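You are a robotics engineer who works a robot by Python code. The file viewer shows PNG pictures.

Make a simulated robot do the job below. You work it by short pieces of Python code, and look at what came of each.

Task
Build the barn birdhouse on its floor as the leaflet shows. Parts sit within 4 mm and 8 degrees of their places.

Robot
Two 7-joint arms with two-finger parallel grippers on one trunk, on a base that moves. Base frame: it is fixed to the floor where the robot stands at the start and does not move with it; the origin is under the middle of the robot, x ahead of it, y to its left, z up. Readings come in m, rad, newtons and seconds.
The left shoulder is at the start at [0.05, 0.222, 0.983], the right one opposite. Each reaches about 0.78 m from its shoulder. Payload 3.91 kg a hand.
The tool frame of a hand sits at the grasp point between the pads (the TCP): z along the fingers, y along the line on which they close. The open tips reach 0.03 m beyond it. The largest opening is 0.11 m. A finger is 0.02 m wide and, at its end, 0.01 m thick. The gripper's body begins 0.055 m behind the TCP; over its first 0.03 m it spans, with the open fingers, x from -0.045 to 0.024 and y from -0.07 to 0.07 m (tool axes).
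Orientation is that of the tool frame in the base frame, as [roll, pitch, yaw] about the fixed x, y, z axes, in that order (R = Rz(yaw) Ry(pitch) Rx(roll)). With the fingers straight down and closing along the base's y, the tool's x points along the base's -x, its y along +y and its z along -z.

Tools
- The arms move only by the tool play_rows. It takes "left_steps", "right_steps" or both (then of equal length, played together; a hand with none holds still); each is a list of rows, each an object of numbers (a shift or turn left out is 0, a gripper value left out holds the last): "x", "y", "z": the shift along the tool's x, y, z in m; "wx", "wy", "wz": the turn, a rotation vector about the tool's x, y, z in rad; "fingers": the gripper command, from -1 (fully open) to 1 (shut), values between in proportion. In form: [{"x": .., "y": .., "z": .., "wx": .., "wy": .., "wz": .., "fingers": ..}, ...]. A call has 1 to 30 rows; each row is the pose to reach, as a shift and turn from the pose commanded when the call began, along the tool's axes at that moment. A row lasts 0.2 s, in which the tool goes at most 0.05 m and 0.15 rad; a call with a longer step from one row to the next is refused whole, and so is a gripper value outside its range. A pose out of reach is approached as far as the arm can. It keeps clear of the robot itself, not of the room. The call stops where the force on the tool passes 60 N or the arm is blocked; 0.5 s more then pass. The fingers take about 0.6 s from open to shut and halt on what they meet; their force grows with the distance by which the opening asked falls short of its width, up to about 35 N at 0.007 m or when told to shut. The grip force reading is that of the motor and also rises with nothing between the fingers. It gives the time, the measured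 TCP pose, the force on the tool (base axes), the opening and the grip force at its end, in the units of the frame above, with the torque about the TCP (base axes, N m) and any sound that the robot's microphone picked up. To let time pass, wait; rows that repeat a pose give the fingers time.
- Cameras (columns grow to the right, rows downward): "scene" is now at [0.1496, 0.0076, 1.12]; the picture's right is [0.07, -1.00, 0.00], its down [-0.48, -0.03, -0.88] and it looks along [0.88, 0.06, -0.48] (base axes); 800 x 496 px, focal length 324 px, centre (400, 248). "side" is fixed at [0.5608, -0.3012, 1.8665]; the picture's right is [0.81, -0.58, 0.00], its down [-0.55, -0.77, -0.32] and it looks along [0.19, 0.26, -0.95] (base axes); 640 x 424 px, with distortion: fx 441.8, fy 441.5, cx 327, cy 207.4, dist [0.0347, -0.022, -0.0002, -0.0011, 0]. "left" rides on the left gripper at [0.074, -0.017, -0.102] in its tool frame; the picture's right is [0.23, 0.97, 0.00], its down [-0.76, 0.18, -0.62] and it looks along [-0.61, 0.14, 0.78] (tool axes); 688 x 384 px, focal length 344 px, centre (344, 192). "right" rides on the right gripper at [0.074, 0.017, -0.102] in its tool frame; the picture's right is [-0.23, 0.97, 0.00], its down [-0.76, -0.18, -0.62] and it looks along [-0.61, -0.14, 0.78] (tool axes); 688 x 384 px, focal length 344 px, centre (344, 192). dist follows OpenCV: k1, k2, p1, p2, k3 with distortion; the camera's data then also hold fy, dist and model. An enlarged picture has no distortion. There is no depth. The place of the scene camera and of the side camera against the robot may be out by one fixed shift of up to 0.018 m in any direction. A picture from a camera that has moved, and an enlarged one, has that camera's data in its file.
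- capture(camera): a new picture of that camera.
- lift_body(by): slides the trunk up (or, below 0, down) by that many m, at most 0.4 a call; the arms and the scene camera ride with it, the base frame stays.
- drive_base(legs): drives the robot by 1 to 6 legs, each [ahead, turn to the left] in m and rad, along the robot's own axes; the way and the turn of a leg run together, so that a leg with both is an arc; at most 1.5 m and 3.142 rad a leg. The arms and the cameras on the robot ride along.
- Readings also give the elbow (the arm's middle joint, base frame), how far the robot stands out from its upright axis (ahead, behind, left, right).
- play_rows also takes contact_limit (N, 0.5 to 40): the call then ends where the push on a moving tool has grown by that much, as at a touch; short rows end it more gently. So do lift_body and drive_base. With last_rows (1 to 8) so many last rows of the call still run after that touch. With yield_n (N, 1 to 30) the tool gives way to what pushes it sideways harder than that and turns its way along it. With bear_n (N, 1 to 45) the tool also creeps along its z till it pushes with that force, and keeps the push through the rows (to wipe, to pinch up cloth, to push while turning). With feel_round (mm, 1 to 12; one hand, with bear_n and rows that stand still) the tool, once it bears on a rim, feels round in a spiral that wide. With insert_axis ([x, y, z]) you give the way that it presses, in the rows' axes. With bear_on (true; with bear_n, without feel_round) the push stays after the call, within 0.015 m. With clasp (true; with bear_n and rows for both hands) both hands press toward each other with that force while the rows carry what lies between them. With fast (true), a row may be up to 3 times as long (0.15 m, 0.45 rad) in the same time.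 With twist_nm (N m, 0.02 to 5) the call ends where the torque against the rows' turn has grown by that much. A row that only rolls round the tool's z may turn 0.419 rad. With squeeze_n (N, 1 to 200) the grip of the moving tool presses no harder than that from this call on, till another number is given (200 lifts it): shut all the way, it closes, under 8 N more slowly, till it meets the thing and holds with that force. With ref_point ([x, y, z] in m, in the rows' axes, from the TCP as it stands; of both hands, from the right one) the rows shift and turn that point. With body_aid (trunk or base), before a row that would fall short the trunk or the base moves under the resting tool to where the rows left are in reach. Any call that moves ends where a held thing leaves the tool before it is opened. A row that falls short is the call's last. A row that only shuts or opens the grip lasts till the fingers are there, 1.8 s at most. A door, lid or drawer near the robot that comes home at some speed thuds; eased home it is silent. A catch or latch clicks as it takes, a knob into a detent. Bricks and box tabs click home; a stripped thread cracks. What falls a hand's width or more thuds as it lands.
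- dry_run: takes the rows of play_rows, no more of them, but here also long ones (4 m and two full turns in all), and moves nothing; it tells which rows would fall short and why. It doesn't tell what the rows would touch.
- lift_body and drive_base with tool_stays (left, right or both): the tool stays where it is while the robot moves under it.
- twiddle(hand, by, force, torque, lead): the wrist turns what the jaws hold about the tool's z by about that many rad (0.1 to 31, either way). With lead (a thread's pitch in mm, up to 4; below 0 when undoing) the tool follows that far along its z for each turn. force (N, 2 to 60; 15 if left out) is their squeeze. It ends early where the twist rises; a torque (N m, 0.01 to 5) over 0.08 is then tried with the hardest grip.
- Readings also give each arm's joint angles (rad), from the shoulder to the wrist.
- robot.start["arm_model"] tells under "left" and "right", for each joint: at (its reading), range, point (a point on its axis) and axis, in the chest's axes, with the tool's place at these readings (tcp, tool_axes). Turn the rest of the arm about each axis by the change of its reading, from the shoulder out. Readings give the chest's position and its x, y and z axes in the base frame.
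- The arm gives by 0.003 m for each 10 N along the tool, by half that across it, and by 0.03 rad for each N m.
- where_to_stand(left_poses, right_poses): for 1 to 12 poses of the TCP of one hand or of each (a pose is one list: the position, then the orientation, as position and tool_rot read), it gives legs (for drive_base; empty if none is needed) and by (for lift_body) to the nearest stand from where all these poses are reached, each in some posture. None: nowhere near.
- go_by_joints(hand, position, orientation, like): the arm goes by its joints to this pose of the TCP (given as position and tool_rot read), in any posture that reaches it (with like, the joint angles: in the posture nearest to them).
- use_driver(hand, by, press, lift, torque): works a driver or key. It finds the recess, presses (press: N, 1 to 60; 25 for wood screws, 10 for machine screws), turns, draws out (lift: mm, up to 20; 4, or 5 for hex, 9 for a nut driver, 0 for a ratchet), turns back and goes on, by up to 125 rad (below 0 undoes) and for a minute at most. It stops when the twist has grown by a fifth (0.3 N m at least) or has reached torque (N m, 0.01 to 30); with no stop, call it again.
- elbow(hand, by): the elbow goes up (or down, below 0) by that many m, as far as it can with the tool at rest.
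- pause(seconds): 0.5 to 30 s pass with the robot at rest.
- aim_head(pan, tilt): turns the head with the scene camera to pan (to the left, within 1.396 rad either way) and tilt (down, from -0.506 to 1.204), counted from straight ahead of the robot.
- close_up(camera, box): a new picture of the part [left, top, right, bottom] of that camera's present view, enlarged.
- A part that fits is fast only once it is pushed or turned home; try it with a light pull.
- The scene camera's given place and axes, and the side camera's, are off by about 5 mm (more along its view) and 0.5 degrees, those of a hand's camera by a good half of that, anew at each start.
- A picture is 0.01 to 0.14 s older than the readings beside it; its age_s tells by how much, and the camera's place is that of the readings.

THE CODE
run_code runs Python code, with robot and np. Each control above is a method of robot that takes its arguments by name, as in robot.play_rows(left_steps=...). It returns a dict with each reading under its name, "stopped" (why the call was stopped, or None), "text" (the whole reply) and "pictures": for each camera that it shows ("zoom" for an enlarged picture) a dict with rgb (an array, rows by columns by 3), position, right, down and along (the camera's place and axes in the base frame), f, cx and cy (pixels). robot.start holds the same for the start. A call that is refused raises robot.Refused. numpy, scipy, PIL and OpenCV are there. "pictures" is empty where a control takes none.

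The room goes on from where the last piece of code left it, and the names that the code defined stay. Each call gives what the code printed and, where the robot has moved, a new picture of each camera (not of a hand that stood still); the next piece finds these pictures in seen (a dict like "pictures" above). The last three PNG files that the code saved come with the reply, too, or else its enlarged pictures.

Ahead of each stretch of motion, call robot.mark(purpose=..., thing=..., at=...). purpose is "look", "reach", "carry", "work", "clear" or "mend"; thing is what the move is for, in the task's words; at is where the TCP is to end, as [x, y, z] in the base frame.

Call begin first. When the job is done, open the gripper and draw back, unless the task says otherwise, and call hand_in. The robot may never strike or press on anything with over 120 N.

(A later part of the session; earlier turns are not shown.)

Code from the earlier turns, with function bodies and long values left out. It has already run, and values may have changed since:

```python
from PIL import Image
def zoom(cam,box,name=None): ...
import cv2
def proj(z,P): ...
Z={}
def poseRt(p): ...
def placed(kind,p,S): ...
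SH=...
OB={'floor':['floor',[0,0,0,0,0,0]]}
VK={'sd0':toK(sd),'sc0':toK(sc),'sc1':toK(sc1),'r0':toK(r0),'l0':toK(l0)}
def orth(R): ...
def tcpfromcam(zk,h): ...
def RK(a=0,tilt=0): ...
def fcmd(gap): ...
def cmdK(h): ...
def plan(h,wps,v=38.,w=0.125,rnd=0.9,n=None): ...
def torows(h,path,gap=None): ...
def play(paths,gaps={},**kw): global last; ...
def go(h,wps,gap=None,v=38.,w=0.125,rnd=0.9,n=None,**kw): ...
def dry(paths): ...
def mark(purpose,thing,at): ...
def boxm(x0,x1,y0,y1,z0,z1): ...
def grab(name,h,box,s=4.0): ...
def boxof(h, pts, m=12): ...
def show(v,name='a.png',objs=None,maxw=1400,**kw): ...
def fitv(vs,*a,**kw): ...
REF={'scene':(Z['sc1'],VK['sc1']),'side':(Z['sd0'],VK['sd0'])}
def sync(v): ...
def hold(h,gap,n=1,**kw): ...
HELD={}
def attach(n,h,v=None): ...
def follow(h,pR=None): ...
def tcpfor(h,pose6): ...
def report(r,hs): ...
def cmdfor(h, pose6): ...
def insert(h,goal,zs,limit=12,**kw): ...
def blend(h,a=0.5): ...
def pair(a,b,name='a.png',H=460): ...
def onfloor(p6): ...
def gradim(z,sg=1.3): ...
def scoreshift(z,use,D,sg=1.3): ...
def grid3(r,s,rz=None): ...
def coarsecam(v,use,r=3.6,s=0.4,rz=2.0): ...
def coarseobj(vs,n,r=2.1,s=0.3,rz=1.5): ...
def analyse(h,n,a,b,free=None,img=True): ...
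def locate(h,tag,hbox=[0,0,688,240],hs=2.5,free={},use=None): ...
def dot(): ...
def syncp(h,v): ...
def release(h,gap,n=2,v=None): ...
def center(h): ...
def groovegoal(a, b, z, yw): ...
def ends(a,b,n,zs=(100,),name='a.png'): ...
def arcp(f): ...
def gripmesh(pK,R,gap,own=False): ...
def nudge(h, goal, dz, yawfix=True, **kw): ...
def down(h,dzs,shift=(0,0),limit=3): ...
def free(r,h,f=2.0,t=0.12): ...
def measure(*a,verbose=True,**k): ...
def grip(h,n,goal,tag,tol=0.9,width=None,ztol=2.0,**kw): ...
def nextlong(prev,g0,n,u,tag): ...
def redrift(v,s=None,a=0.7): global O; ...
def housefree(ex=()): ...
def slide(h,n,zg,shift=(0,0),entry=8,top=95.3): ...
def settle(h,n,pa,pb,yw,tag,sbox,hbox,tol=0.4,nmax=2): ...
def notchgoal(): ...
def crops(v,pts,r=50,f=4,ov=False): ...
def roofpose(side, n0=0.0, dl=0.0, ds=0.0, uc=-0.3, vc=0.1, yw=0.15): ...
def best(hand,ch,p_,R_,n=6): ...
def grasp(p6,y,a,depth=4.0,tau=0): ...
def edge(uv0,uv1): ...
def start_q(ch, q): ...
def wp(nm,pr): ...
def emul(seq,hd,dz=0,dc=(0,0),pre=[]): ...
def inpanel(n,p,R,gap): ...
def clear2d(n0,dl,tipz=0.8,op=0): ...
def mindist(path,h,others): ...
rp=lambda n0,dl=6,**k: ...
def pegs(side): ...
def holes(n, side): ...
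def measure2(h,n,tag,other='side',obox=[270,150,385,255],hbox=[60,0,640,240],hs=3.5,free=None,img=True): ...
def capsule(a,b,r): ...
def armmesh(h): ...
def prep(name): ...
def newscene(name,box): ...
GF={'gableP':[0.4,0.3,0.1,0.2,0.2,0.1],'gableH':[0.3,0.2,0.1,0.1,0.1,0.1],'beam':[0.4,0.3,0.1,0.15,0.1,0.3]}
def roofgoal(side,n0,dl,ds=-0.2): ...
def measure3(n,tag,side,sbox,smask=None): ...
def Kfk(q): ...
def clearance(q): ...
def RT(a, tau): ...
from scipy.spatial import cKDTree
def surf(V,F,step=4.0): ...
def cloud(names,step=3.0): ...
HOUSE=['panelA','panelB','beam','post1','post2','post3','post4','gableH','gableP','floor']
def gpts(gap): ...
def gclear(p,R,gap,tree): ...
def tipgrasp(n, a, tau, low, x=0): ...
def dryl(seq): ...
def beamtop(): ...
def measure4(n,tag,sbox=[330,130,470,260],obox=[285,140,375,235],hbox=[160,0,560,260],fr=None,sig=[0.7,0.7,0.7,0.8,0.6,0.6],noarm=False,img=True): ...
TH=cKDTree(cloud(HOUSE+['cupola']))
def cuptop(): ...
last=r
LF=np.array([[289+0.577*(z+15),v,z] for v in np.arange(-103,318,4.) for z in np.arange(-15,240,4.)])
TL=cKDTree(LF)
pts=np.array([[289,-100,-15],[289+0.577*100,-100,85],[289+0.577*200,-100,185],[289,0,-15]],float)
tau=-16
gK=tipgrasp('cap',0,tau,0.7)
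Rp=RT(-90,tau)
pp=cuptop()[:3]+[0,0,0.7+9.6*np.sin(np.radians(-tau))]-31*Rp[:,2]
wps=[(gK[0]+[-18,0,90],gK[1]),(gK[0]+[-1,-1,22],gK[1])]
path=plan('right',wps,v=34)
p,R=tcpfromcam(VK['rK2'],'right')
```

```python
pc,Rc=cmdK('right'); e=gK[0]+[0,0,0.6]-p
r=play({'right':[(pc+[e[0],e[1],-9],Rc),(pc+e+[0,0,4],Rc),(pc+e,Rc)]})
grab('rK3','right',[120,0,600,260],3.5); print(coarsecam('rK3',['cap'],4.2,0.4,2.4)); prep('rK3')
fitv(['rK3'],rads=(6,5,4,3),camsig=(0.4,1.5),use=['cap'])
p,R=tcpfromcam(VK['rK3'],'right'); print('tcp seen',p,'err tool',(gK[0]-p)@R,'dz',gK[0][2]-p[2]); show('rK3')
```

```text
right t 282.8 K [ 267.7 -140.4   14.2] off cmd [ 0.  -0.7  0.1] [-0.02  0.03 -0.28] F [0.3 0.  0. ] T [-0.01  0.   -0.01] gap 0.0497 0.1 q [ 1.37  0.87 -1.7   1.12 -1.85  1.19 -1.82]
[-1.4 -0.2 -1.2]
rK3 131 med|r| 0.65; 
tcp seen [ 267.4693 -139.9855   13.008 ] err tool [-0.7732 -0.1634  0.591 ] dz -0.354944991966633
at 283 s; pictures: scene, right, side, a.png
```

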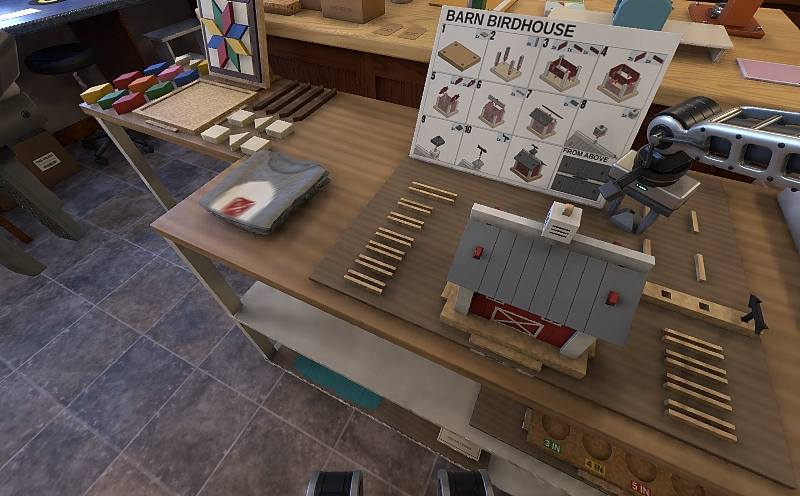

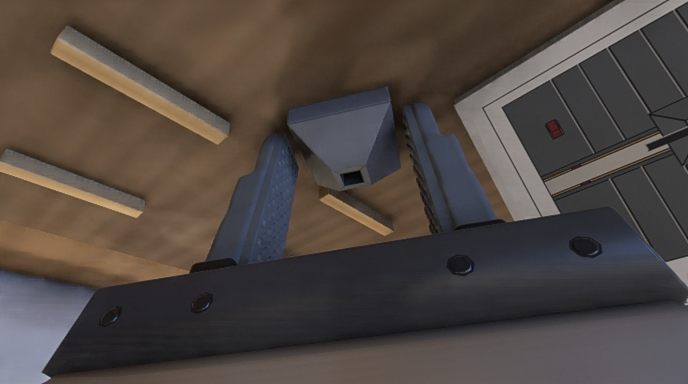

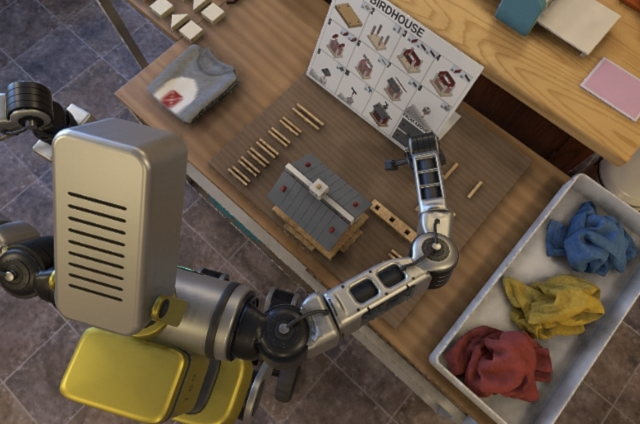

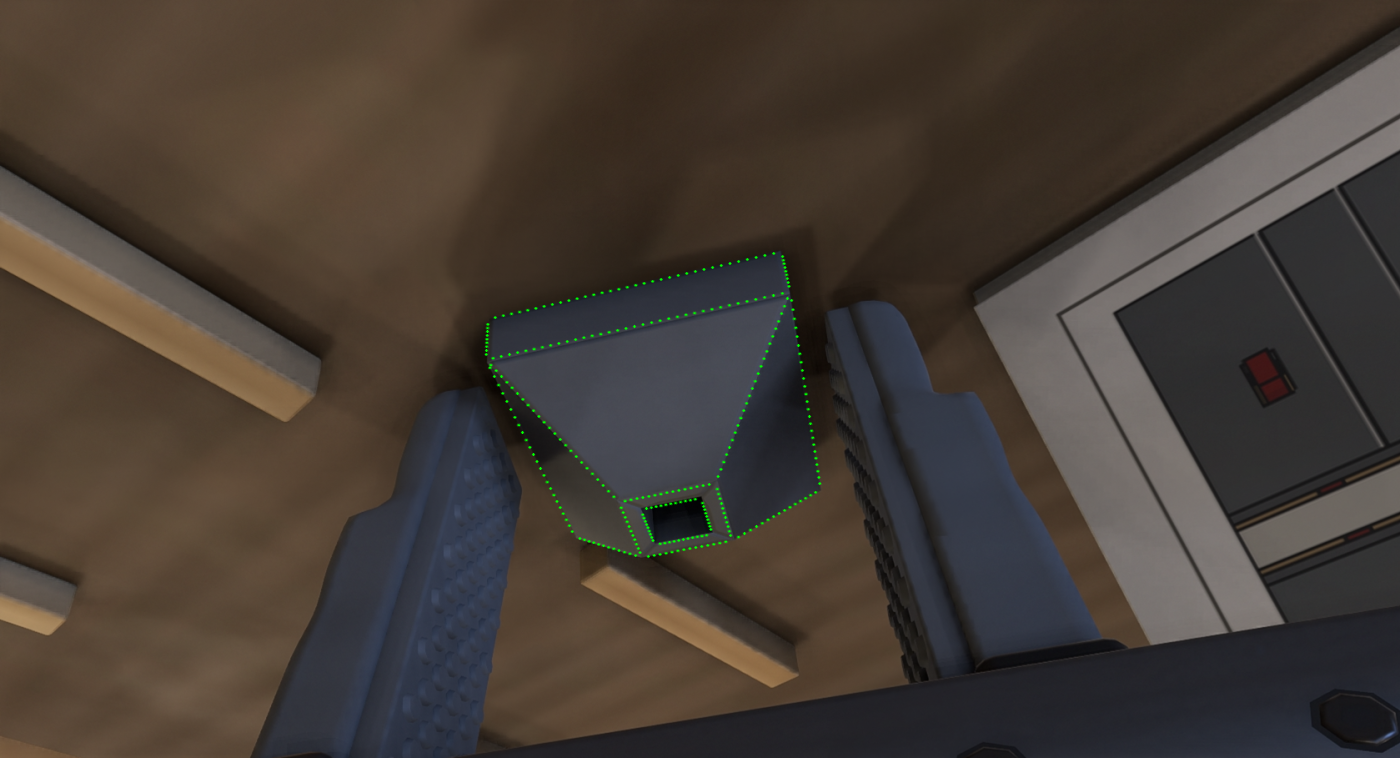

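```python
r=hold('right',0); assert abs(last['right_finger_gap']*1000-41)<2
grab('rK4','right',[120,0,600,260],3.5); print(coarsecam('rK4',['cap'],4.2,0.4,2.4)); prep('rK4')
fitv(['rK4'],{'cap':[0.3,0.3,0.1,0.6,0.6,0.6]},rads=(6,5,4,3),camsig=(0.2,1.5),use=['cap'])
attach('cap','right','rK4'); show('rK4')
pc,Rc=cmdK('right'); GK=cuptop()+[0,0,0,-90,0,0]; hv=tcpfor('right',GK+[0,0,17,0,0,0]); print(GK,hv[0],hv[1][:,2])
wps=[(pc+[-1,-1,14],Rc),(pc+[-25,0,110],Rc),(np.array([120,-80,245.]),RT(-60,tau)),(hv[0]+[18,-10,22],hv[1]),hv]
path=plan('right',wps,v=34)
n_,Rh,th=HELD['right']; CP=np.concatenate([surf(m[0],m[1],4) for m in placed('cap',np.zeros(6),SH)]); TH=cKDTree(cloud(HOUSE+['cupola']))
print(len(path),[round(gclear(p_,R_,42,TH)) for p_,R_ in path],[round(gclear(p_,R_,42,TL)) for p_,R_ in path[:4]]); print([round(float(TH.query(CP@(R_@Rh).T+p_+R_@th)[0].min())) for p_,R_ in path]); print(dryl(path))
```

```text
right t 283.6 K [ 267.6 -140.5   14.3] off cmd [-0.1 -0.8  0.2] [-0.17  0.11  0.02] F [-0.7  0.6  0.7] T [-0.01 -0.02  0.  ] gap 0.0415 34.8 q [ 1.37  0.87 -1.7   1.12 -1.85  1.18 -1.83]
[-1.  -0.2 -1.2]
rK4 112 med|r| 0.47; 
cap      [ 275.75 -144.76  -20.48  -28.4    -0.11    0.17] +- [0.22 0.22 0.1  0.2  0.23 0.23]
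in hand [-0.34 -0.25 35.38] [[-0.961, 0.004, -0.277], [0.004, 1.0, 0.002], [0.277, 0.0, -0.961]]
[ -1.9829   0.1974 181.3198 -89.9094   0.       0.    ] [ -1.7564  10.3162 232.2245] [ 0.0008 -0.2768 -0.9609]
15 [60, 62, 73, 92, 95, 93, 86, 91, 100, 91, 63, 42, 29, 20, 19] [14, 29, 50, 73]
[180, 175, 165, 152, 129, 109, 99, 101, 99, 89, 60, 40, 27, 16, 6]
every row is in reach
at 284 s; pictures: scene, right, side, a.png
```

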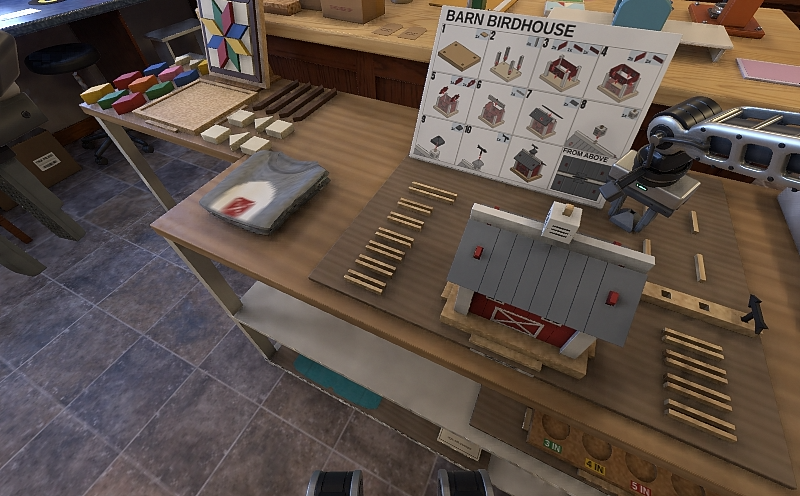

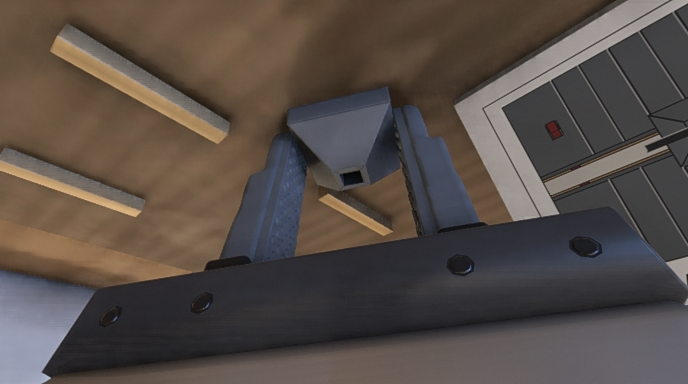

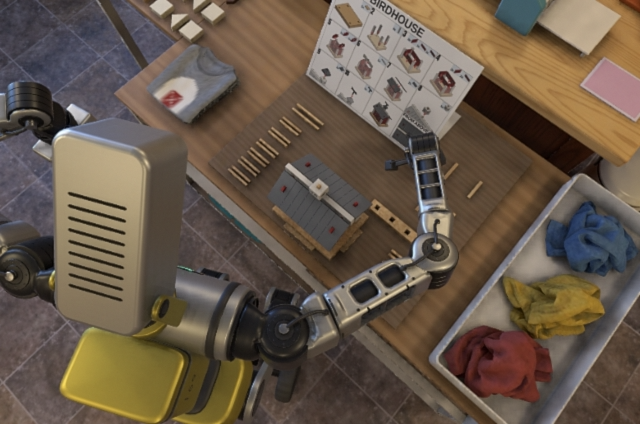

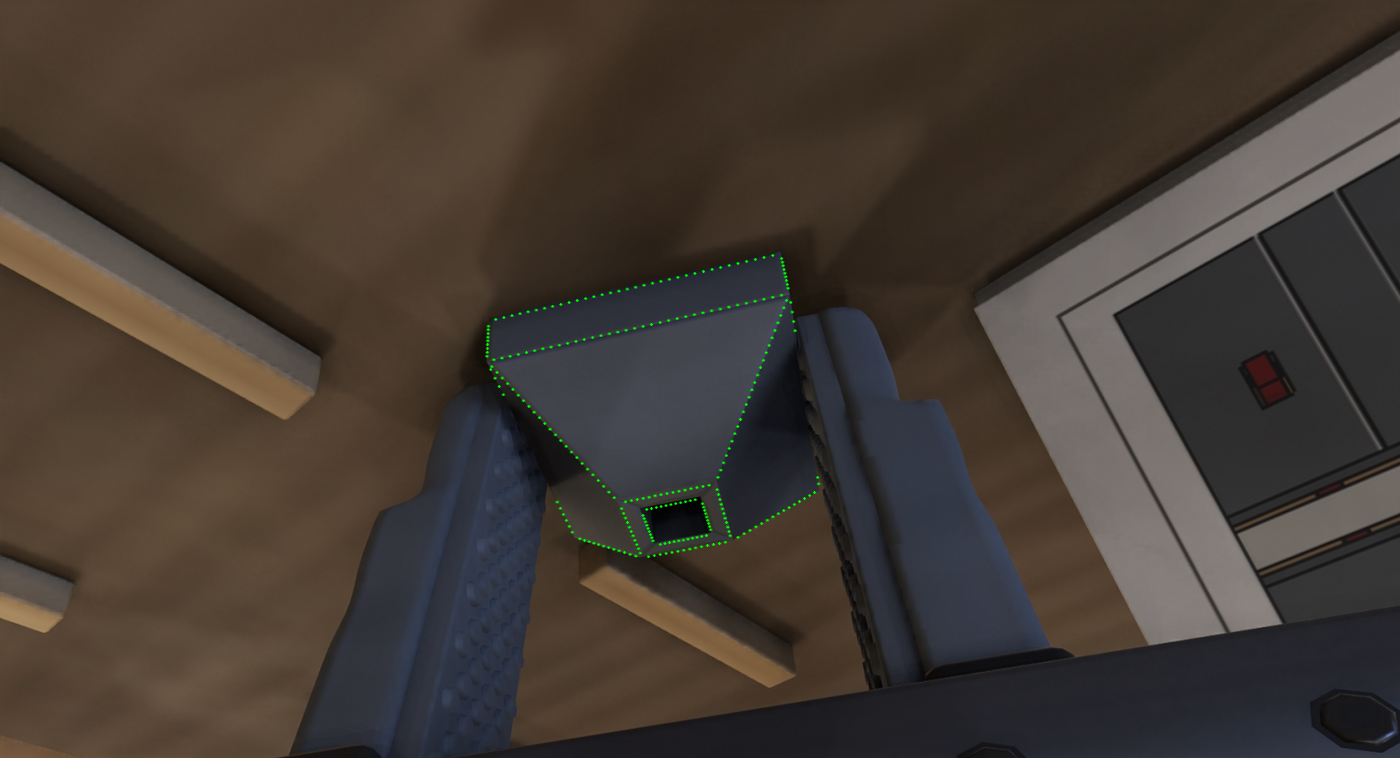

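```python
mark('carry','cap',tcpfor('right',GK)[0])
hv=tcpfor('right',GK+[0,0,18,0,0,0])
wps=[(pc+[-1,-1,14],Rc),(pc+[-25,0,110],Rc),(np.array([120,-80,250.]),RT(-60,tau)),(hv[0]+[18,-10,24],hv[1]),hv]
path=plan('right',wps,v=34)
r=play({'right':path}); assert abs(last['right_finger_gap']*1000-41.5)<1
SB=[495,150,635,275]
measure4('cap','K5',sbox=SB,fr={'cupola':[0.3,0.3,0.1,0.4,0.2,0.2]})
print('err',OB['cap'][1]-cuptop()-[0,0,0,-90,0,0])
```

```text
right t 287.2 K [ -3.2  10.2 233.3] off cmd [-1.4 -0.1  0.1] [-0.03  0.05  0.01] F [-0.9 -0.1 -0.2] T [ 0.02 -0.04 -0.05] gap 0.0415 35.3 q [ 2.09  0.64 -1.89  1.9  -1.17  1.72  0.06]
rK5 266 med|r| 0.43; dK5 151 med|r| 0.19; sK5 222 med|r| 0.25; 
cap      [ -5.09   0.72 199.2  -90.     0.14  -0.05] +- [0.09 0.12 0.11 0.14 0.17 0.18]
cupola   [ -2.14   0.23 153.5    0.11   0.15   0.19] +- [0.1  0.12 0.08 0.22 0.14 0.16]
coarse [-0.  -0.  -0.1] [-1.8  0.9  0.3] tcp seen [ -4.79  10.62 233.05] read [ -3.11   9.97 232.97]
in hand [-0.16 -0.28 35.27] [[-0.96, 0.002, -0.279], [0.002, 1.0, -0.001], [0.279, -0.001, -0.96]]
err [-3.039   0.5677 17.8757 -0.1079  0.1412 -0.0488]
at 287 s; pictures: scene, right, side, a.png, b.png
```

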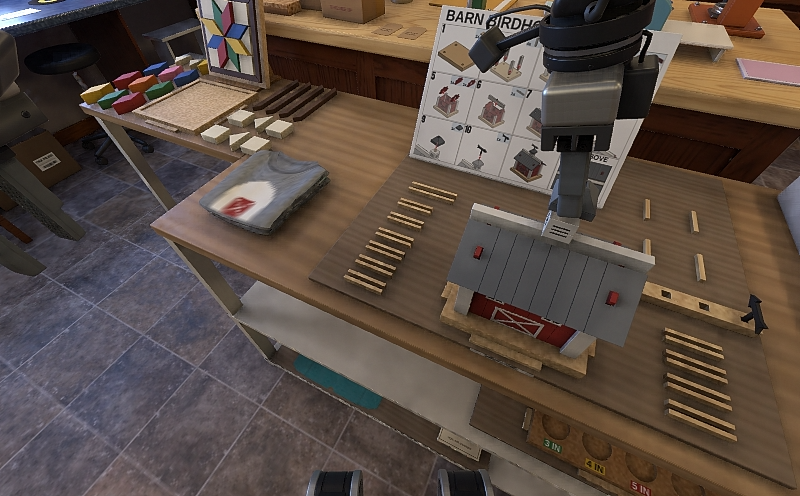

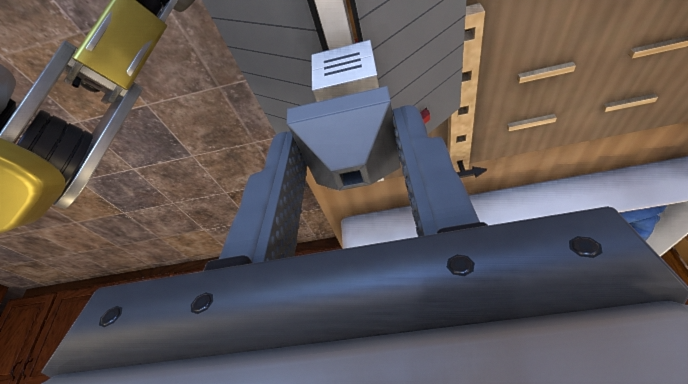

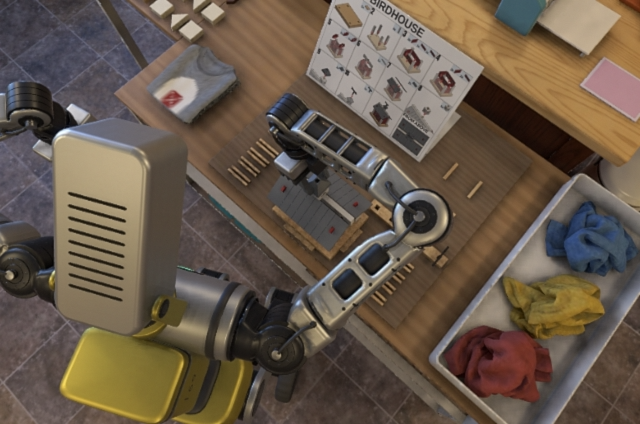

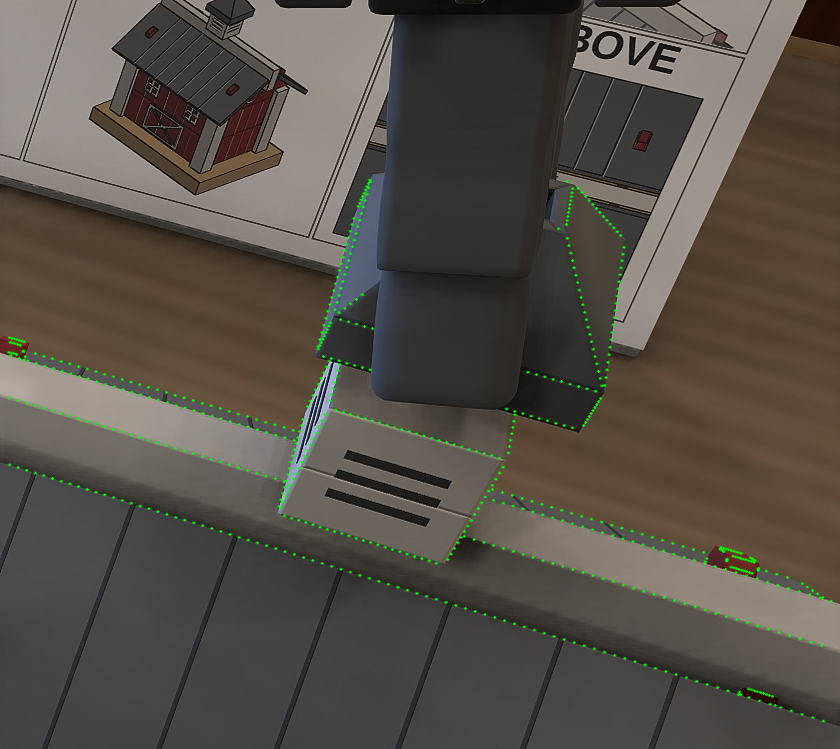

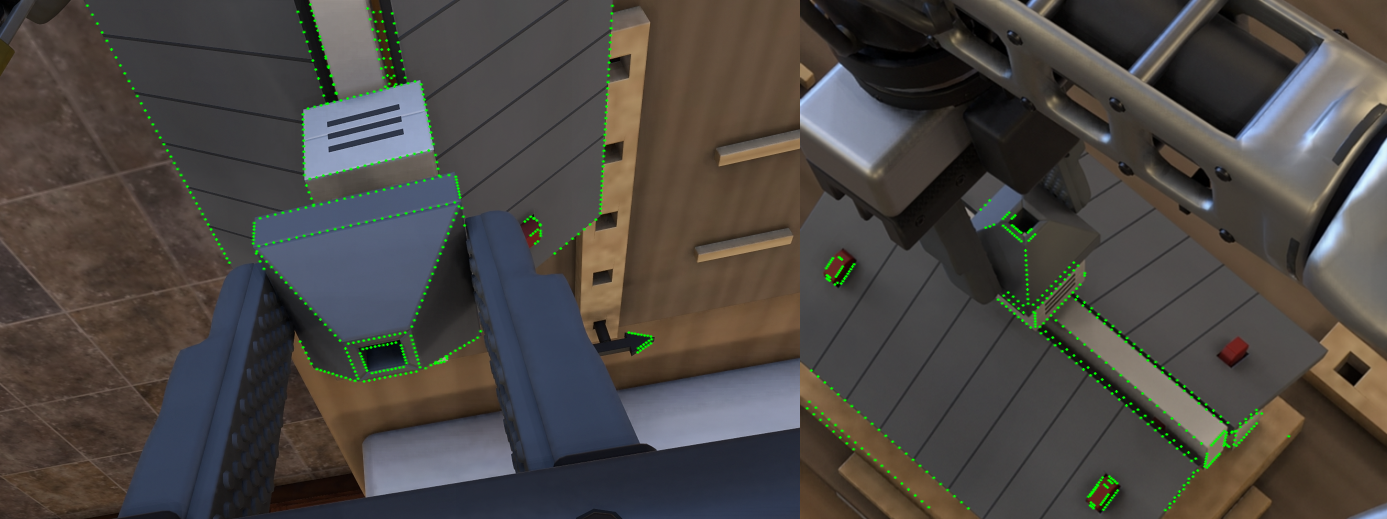

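```python
GK=cuptop()+[0,0,0,-90,0,0]
r=nudge('right',GK,-4.5)
measure4('cap','K6',sbox=SB,fr={'cupola':[0.3,0.3,0.1,0.4,0.2,0.2]},img=False); dot()
print('err',OB['cap'][1]-cuptop()-[0,0,0,-90,0,0])
```

```text
right t 287.8 K [  1.4   8.6 229. ] off cmd [ 0.1 -1.2  0.3] [ 0.09  0.17 -0.02] F [0.1 0.6 0.5] T [-0.01 -0.01 -0.01] gap 0.0415 35.2 q [ 2.07  0.64 -1.9   1.89 -1.18  1.72  0.05]
rK6 265 med|r| 0.38; dK6 158 med|r| 0.25; sK6 222 med|r| 0.28; 
cap      [ -0.57  -0.56 194.58 -89.97   0.24   0.  ] +- [0.09 0.13 0.11 0.13 0.18 0.18]
cupola   [ -2.14   0.21 153.52  -0.03   0.19   0.22] +- [0.08 0.12 0.08 0.19 0.14 0.15]
coarse [-0.3 -0.   0.2] [-1.5 -0.  -0. ] tcp seen [ -0.26   9.25 228.38] read [  1.3    9.35 228.54]
in hand [-0.11 -0.27 35.19] [[-0.96, 0.002, -0.279], [0.003, 1.0, -0.001], [0.279, -0.001, -0.96]]
err [ 1.463  -0.6741 13.2457  0.0641  0.2373  0.0044]
at 288 s; pictures: scene, right, side, a.png
```

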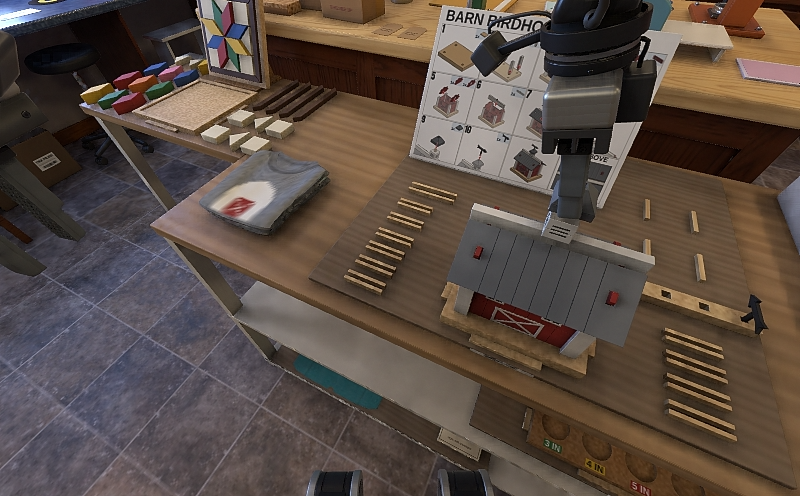

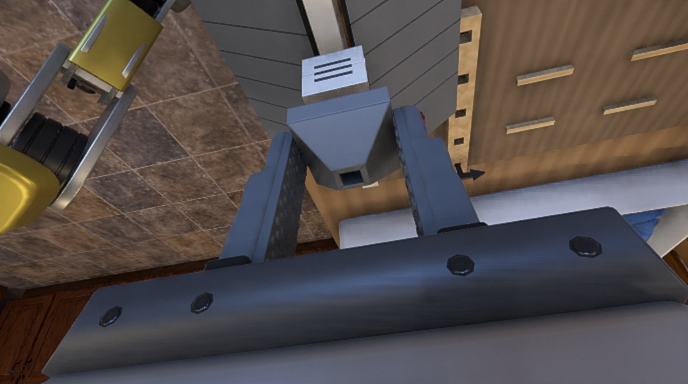

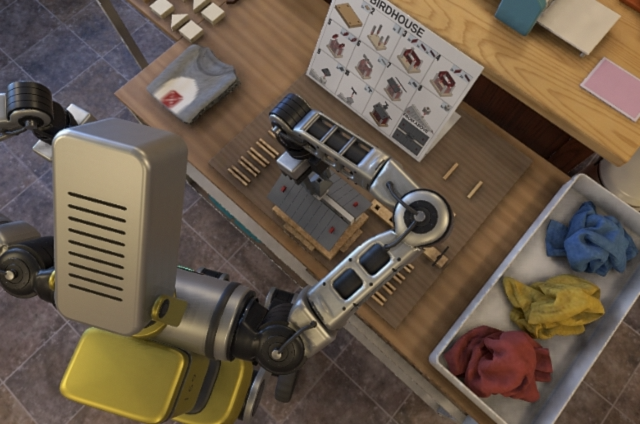

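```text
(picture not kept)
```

```python
r=down('right',[1.0,3.2],shift=(-0.95,0.35),limit=2.5)
measure4('cap','K7',sbox=SB,fr={'cupola':[0.3,0.3,0.1,0.4,0.2,0.2]},img=False); dot()
print('err',OB['cap'][1]-cuptop()-[0,0,0,-90,0,0])
```

```text
right t 288.7 K [ -1.2   8.6 226.2] off cmd [-1.5 -1.5  0.7] [-0.03  0.17  0.03] F [-0.3 -0.3  0.2] T [-0.05 -0.02  0.02] gap 0.0415 34.7 q [ 2.07  0.64 -1.9   1.9  -1.19  1.71  0.06]
rK7 270 med|r| 0.38; dK7 151 med|r| 0.26; sK7 214 med|r| 0.27; 
cap      [ -1.49  -0.4  191.65 -89.97   0.19   0.01] +- [0.09 0.12 0.11 0.13 0.18 0.17]
cupola   [ -2.1    0.23 153.51   0.01   0.17   0.21] +- [0.08 0.12 0.08 0.2  0.14 0.15]
coarse [-0.3 -0.   0.2] [-0.3  0.6 -0.6] tcp seen [ -1.18   9.44 225.45] read [ -0.53   8.79 225.95]
in hand [-0.1  -0.29 35.2 ] [[-0.96, 0.002, -0.28], [0.003, 1.0, 0.0], [0.28, -0.001, -0.96]]
err [ 0.5075 -0.5552 10.3197  0.0208  0.1909  0.0064]
at 289 s; pictures: scene, side, a.png
```

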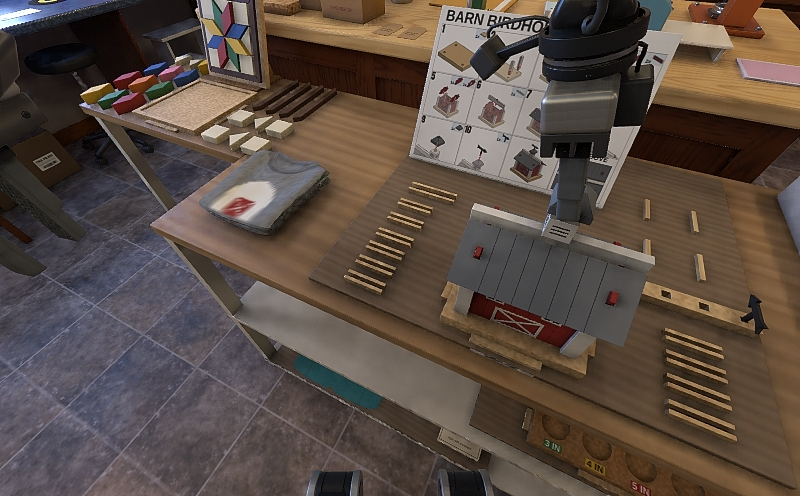

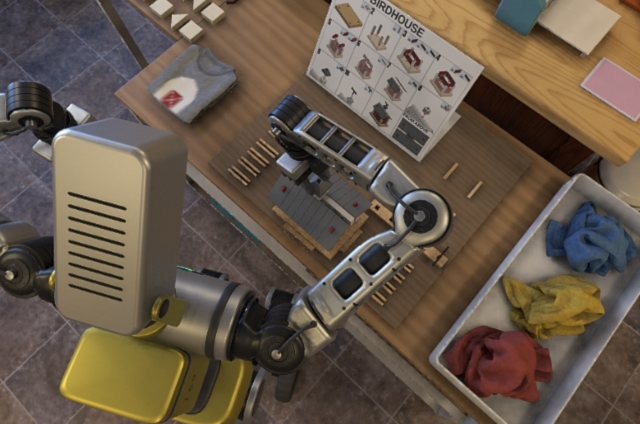

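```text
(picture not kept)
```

```python
r=down('right',[1.5,3.5,6,8.5,10.3,11.6],shift=(-0.45,0.55),limit=3.0)
measure4('cap','K8',sbox=SB,fr={'cupola':[0.5,0.5,0.1,0.4,0.3,0.3]},img=True)
print('err',OB['cap'][1]-cuptop()-[0,0,0,-90,0,0])
```

```text
right t 290.6 K [  0.4  10.2 216.4] off cmd [ 0.5 -0.4  2.5] [-0.03  0.05  0.01] F [-0.4 -0.7  0.1] T [-0.03 -0.03 -0.04] gap 0.0415 34.9 q [ 2.05  0.64 -1.91  1.91 -1.2   1.7   0.06]
  stopped: stopped in row 6 (right hand): the force on the tool changed by as much as was asked; the commanded pose now lies on the row's line, as far along as the tool got ["stopped in row 6 (right hand): the force on the tool changed by as much as was asked; the commanded pose now lies on the row's line, as far along as the tool got"]
rK8 280 med|r| 0.53; dK8 149 med|r| 0.30; sK8 197 med|r| 0.28; 
cap      [ -2.08   0.45 181.91 -89.86  -0.21  -0.12] +- [0.09 0.13 0.11 0.16 0.18 0.19]
cupola   [ -2.15   0.2  153.59   0.     0.18   0.24] +- [0.11 0.14 0.09 0.28 0.27 0.26]
coarse [-0.6 -0.   0.5] [-2.1  0.3 -0. ] tcp seen [ -1.83   9.78 215.45] read [  0.2    9.95 216.14]
in hand [ 0.27 -0.25 34.81] [[-0.962, 0.004, -0.272], [0.005, 1.0, -0.002], [0.272, -0.003, -0.962]]
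err [-0.0494  0.3335  0.508   0.1431 -0.2141 -0.1222]
at 291 s; pictures: scene, right, side, a.png, b.png
```

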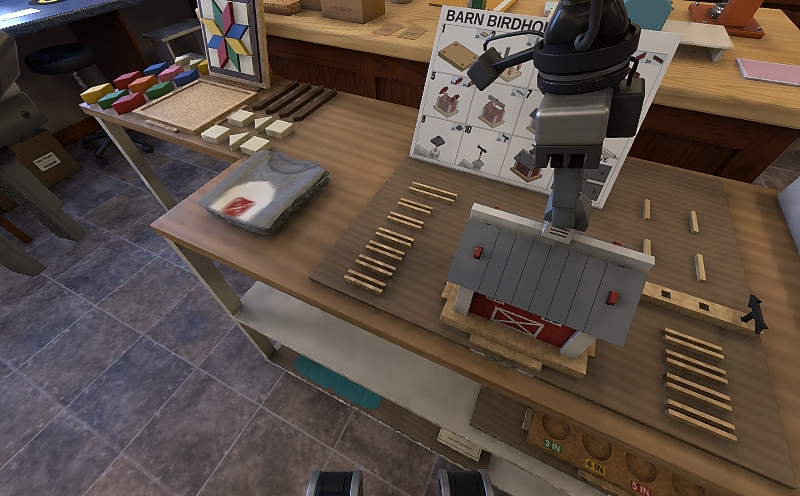

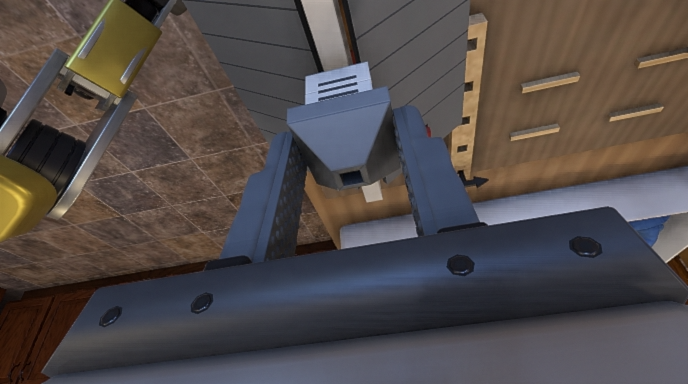

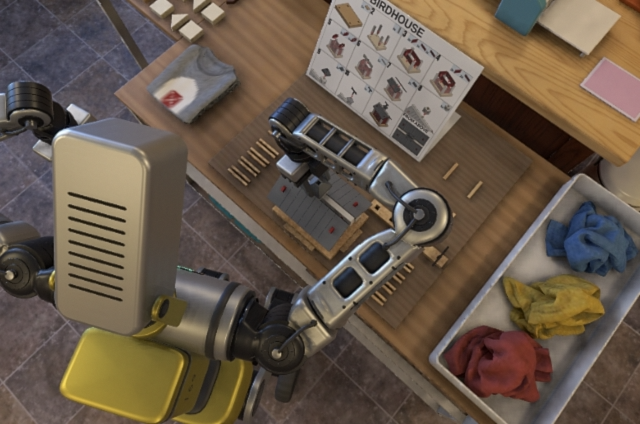

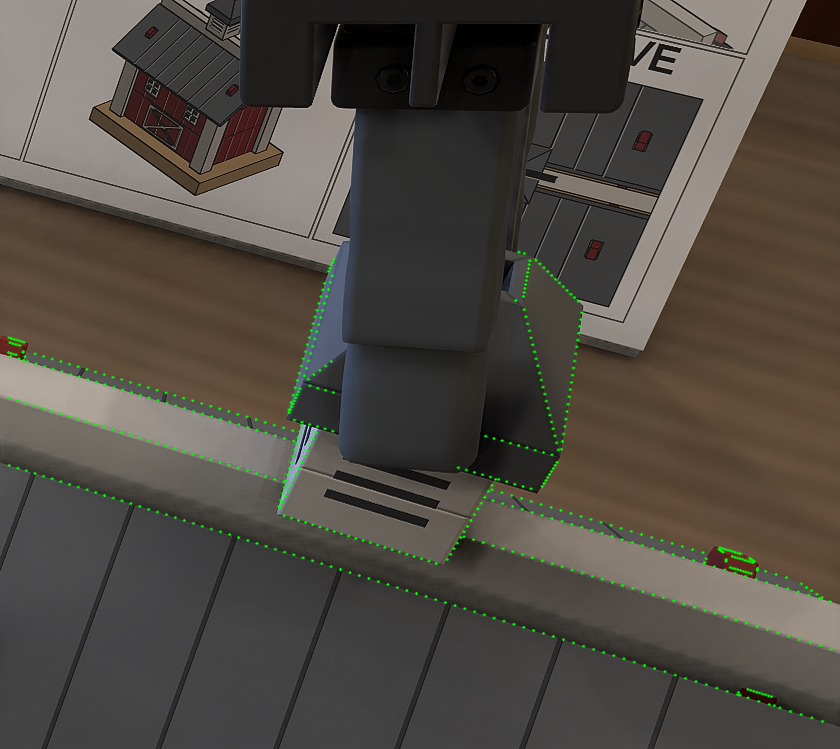

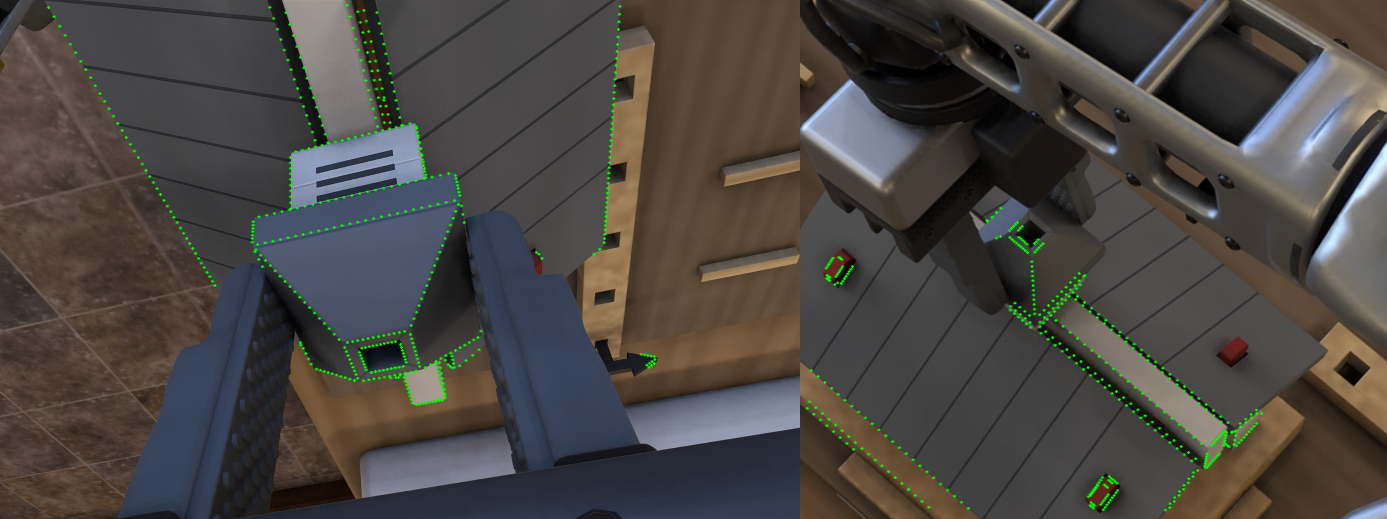

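```python
z=zoom('scene',[455,130,510,180]); a=z['rgb']
z2=zoom('scene',[725,280,785,345]); b=z2['rgb']
H_=620
rs=lambda im:cv2.resize(im,(int(im.shape[1]*H_/im.shape[0]),H_),interpolation=cv2.INTER_CUBIC)
Image.fromarray(np.concatenate([rs(a),rs(b)],1)).save('a.png')
ims=[show(v_,ret=True,scale=440/VK[v_]['rgb'].shape[0]) for v_ in('rV0','sV0','dV0')]
Image.fromarray(np.concatenate([i[:439] for i in ims],1)).save('b.png')
print([ (np.round(m[0].min(0),1),np.round(m[0].max(0),1)) for m in placed('vane',np.zeros(6),SH)])
```

```text
[(array([ -2.4, -31.7,  -9. ]), array([ 2.4, 31.7,  9. ])), (array([ -3.9,  -3.9, -34. ]), array([ 3.9,  3.9, -4. ]))]
at 291 s; pictures: a.png, b.png
```

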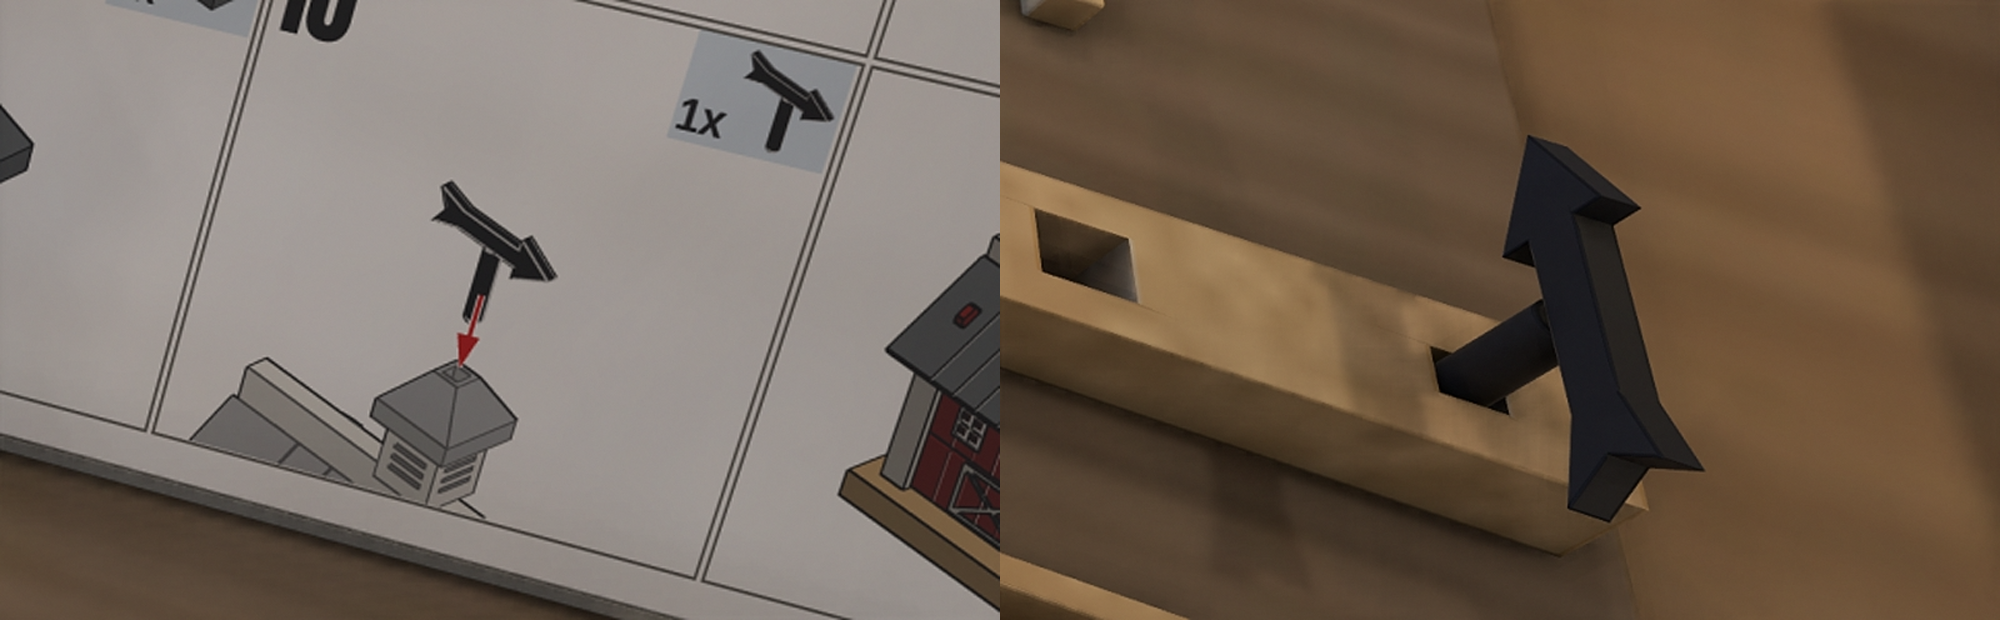

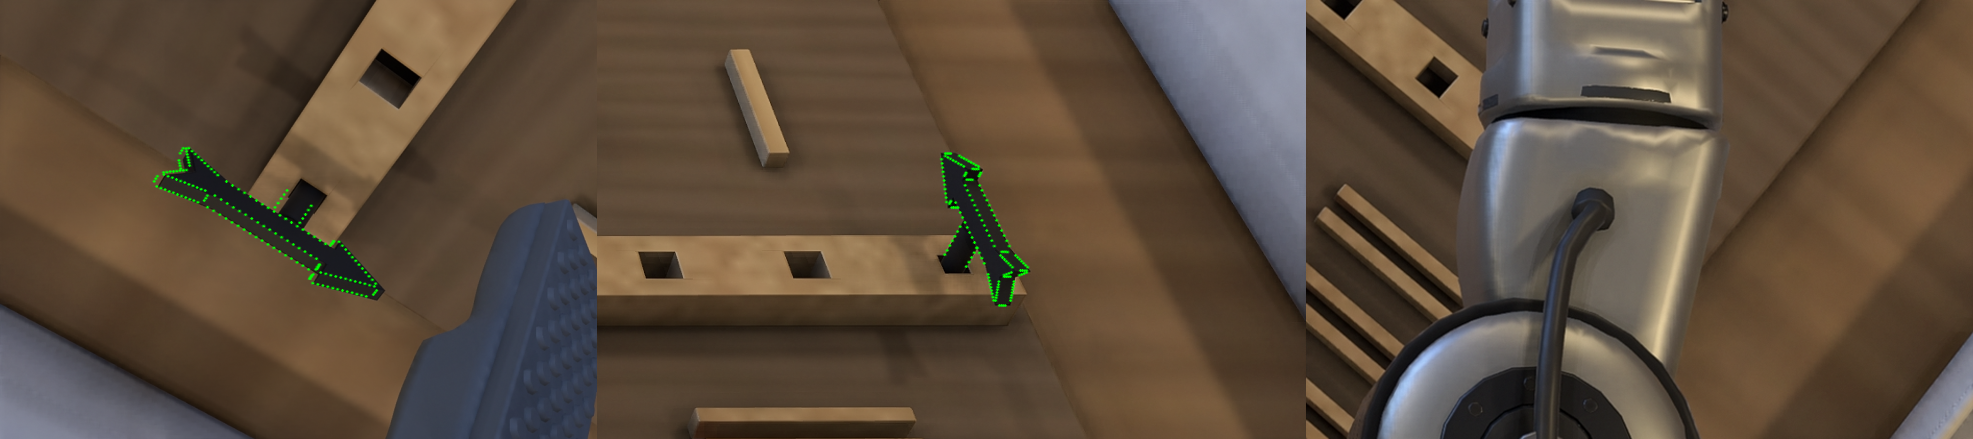

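```python
pc,Rc=cmdK('right'); mark('clear','cap',pc+[0,8,45])
r=play({'right':[(pc+[0,0,0.3],Rc)]*2},{'right':54}); HELD.pop('right',None)
OB['cap'][1][2]=181.6
TH=cKDTree(cloud(HOUSE+['cupola','cap']))
pc,Rc=cmdK('right')
Rv,tv=poseRt(OB['vane'][1]); gV=(tv+[0,0,31-2.3],RK(OB['vane'][1][3]+90))
wps=[(pc+[0,3,18],Rc),(pc+[0,0,52],Rc),(np.array([45,-130,262.]),RT(-55,-6)),(gV[0]+[-8,25,120],RK(-5)),(gV[0]+[0,0,22],gV[1])]
path=plan('right',wps,v=36); n=len(path); gaps=[54]*4+[22]*(n-4)
print(n,[round(gclear(p_,R_,g_,TH)) for (p_,R_),g_ in zip(path,gaps)],dryl(path)[:100]); print([np.round(p_).tolist() for p_,_ in path])
```

```text
right t 291.4 K [  0.4  10.2 216.4] off cmd [-0.  -0.  -0.3] [0. 0. 0.] F [ 0.4 -0.2  1.2] T [ 0.    0.   -0.01] gap 0.0544 0.0 q [ 2.05  0.64 -1.91  1.91 -1.2   1.7   0.07]
18 [8, 27, 31, 45, 59, 78, 83, 88, 93, 101, 108, 119, 133, 140, 140, 132, 130, 131] every row is in reach
[[0.0, 12.0, 230.0], [1.0, 8.0, 260.0], [8.0, -13.0, 268.0], [16.0, -40.0, 266.0], [25.0, -67.0, 265.0], [34.0, -94.0, 264.0], [42.0, -121.0, 262.0], [50.0, -143.0, 253.0], [58.0, -164.0, 240.0], [66.0, -184.0, 226.0], [74.0, -204.0, 213.0], [82.0, -225.0, 200.0], [90.0, -245.0, 187.0], [98.0, -265.0, 173.0], [103.0, -279.0, 149.0], [106.0, -288.0, 115.0], [109.0, -297.0, 82.0], [110.0, -300.0, 69.0]]
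at 291 s; pictures: scene, right, side
```

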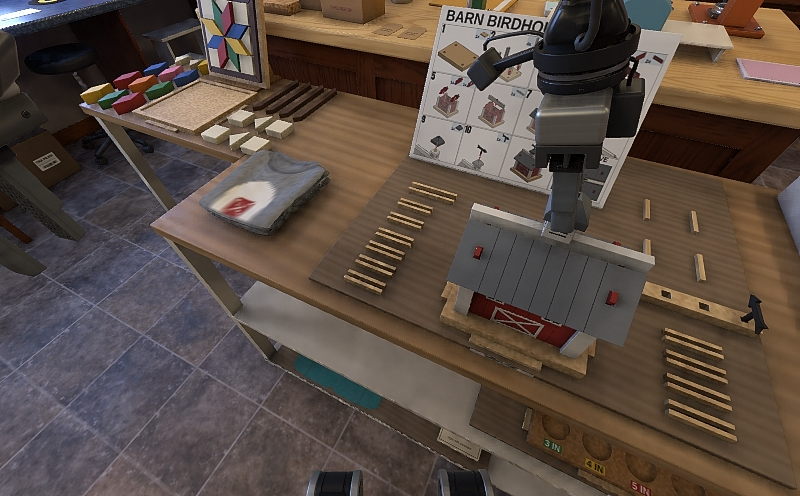

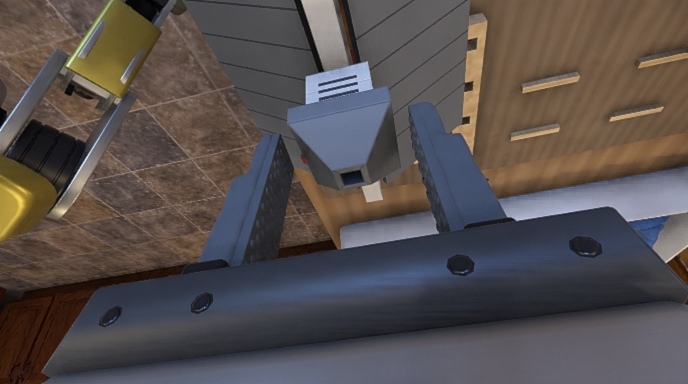

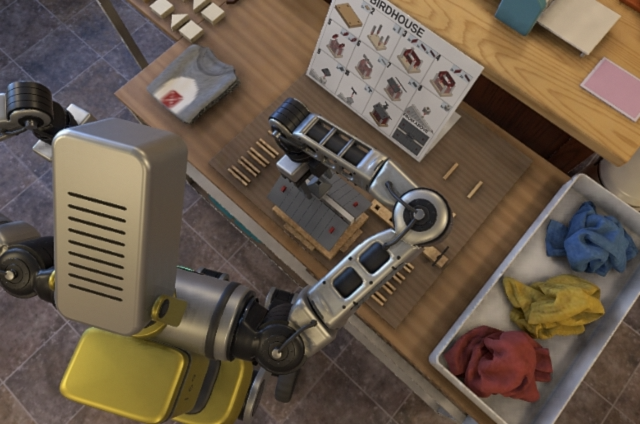

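```python
mark('reach','weather vane',gV[0])
gaps=[54]*5+[22]*(n-5)
r=play({'right':path},{'right':gaps})
grab('sV1','scene',[470,150,680,360],6.0); grab('dV1','side',[262,135,385,265],6.0)
print(coarsecam('sV1',None,1.5,0.3,0.5)); fitv(['sV1'],rads=(5,4,3),camsig=(1,1.5))
fitv(['sV1','dV1'],{'cap':[0.5,0.5,0.4,0.8,0.4,0.4],'cupola':[0.4,0.4,0.1,0.5,0.3,0.3],'beam':GF['beam']},freecam=['sV1'],rads=(5,4,3,2),camsig=(1,1.5))
REF['scene']=(Z['sV1'],VK['sV1'])
pair('sV1','dV1','b.png',H=640)
grab('rV1','right',[160,0,560,260],4.0); print(coarsecam('rV1',['vane'],4.2,0.4,2.4)); prep('rV1')
fitv(['rV1'],rads=(6,5,4,3),camsig=(0.3,1.5),use=['vane'])
p,R=tcpfromcam(VK['rV1'],'right'); print('tcp seen',p,'cmd',cmdK('right')[0],'goal',gV[0]); show('rV1')
```

```text
right t 295.4 K [ 108.2 -300.5   68. ] off cmd [-1.7 -0.4 -0.7] [-0.03  0.06 -0.13] F [-0.2  0.6  0.1] T [-0.03  0.02  0.03] gap 0.0225 0.1 q [ 1.75  1.61 -1.97  1.74 -1.62  1.36 -2.55]
[-0.3 -0.   0.2]
sV1 477 med|r| 0.58; 
sV1 474 med|r| 0.48; dV1 386 med|r| 0.29; 
cap      [ -1.9    0.48 181.59 -90.56  -0.39  -0.4 ] +- [0.17 0.09 0.16 0.21 0.24 0.26]
cupola   [ -1.93   0.21 153.61  -0.02   0.16   0.3 ] +- [0.19 0.13 0.1  0.39 0.27 0.29]
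beam     [ -2.03   0.24 121.85   0.1    0.06   0.27] +- [0.16 0.12 0.09 0.08 0.08 0.26]
[-1.8 -0.2  0.8]
rV1 113 med|r| 0.50; 
tcp seen [ 106.0304 -300.8562   68.3699] cmd [ 109.8138 -300.0574   68.6997] goal [ 109.8138 -300.0574   46.6997]
at 295 s; pictures: scene, right, side, b.png, a.png
```

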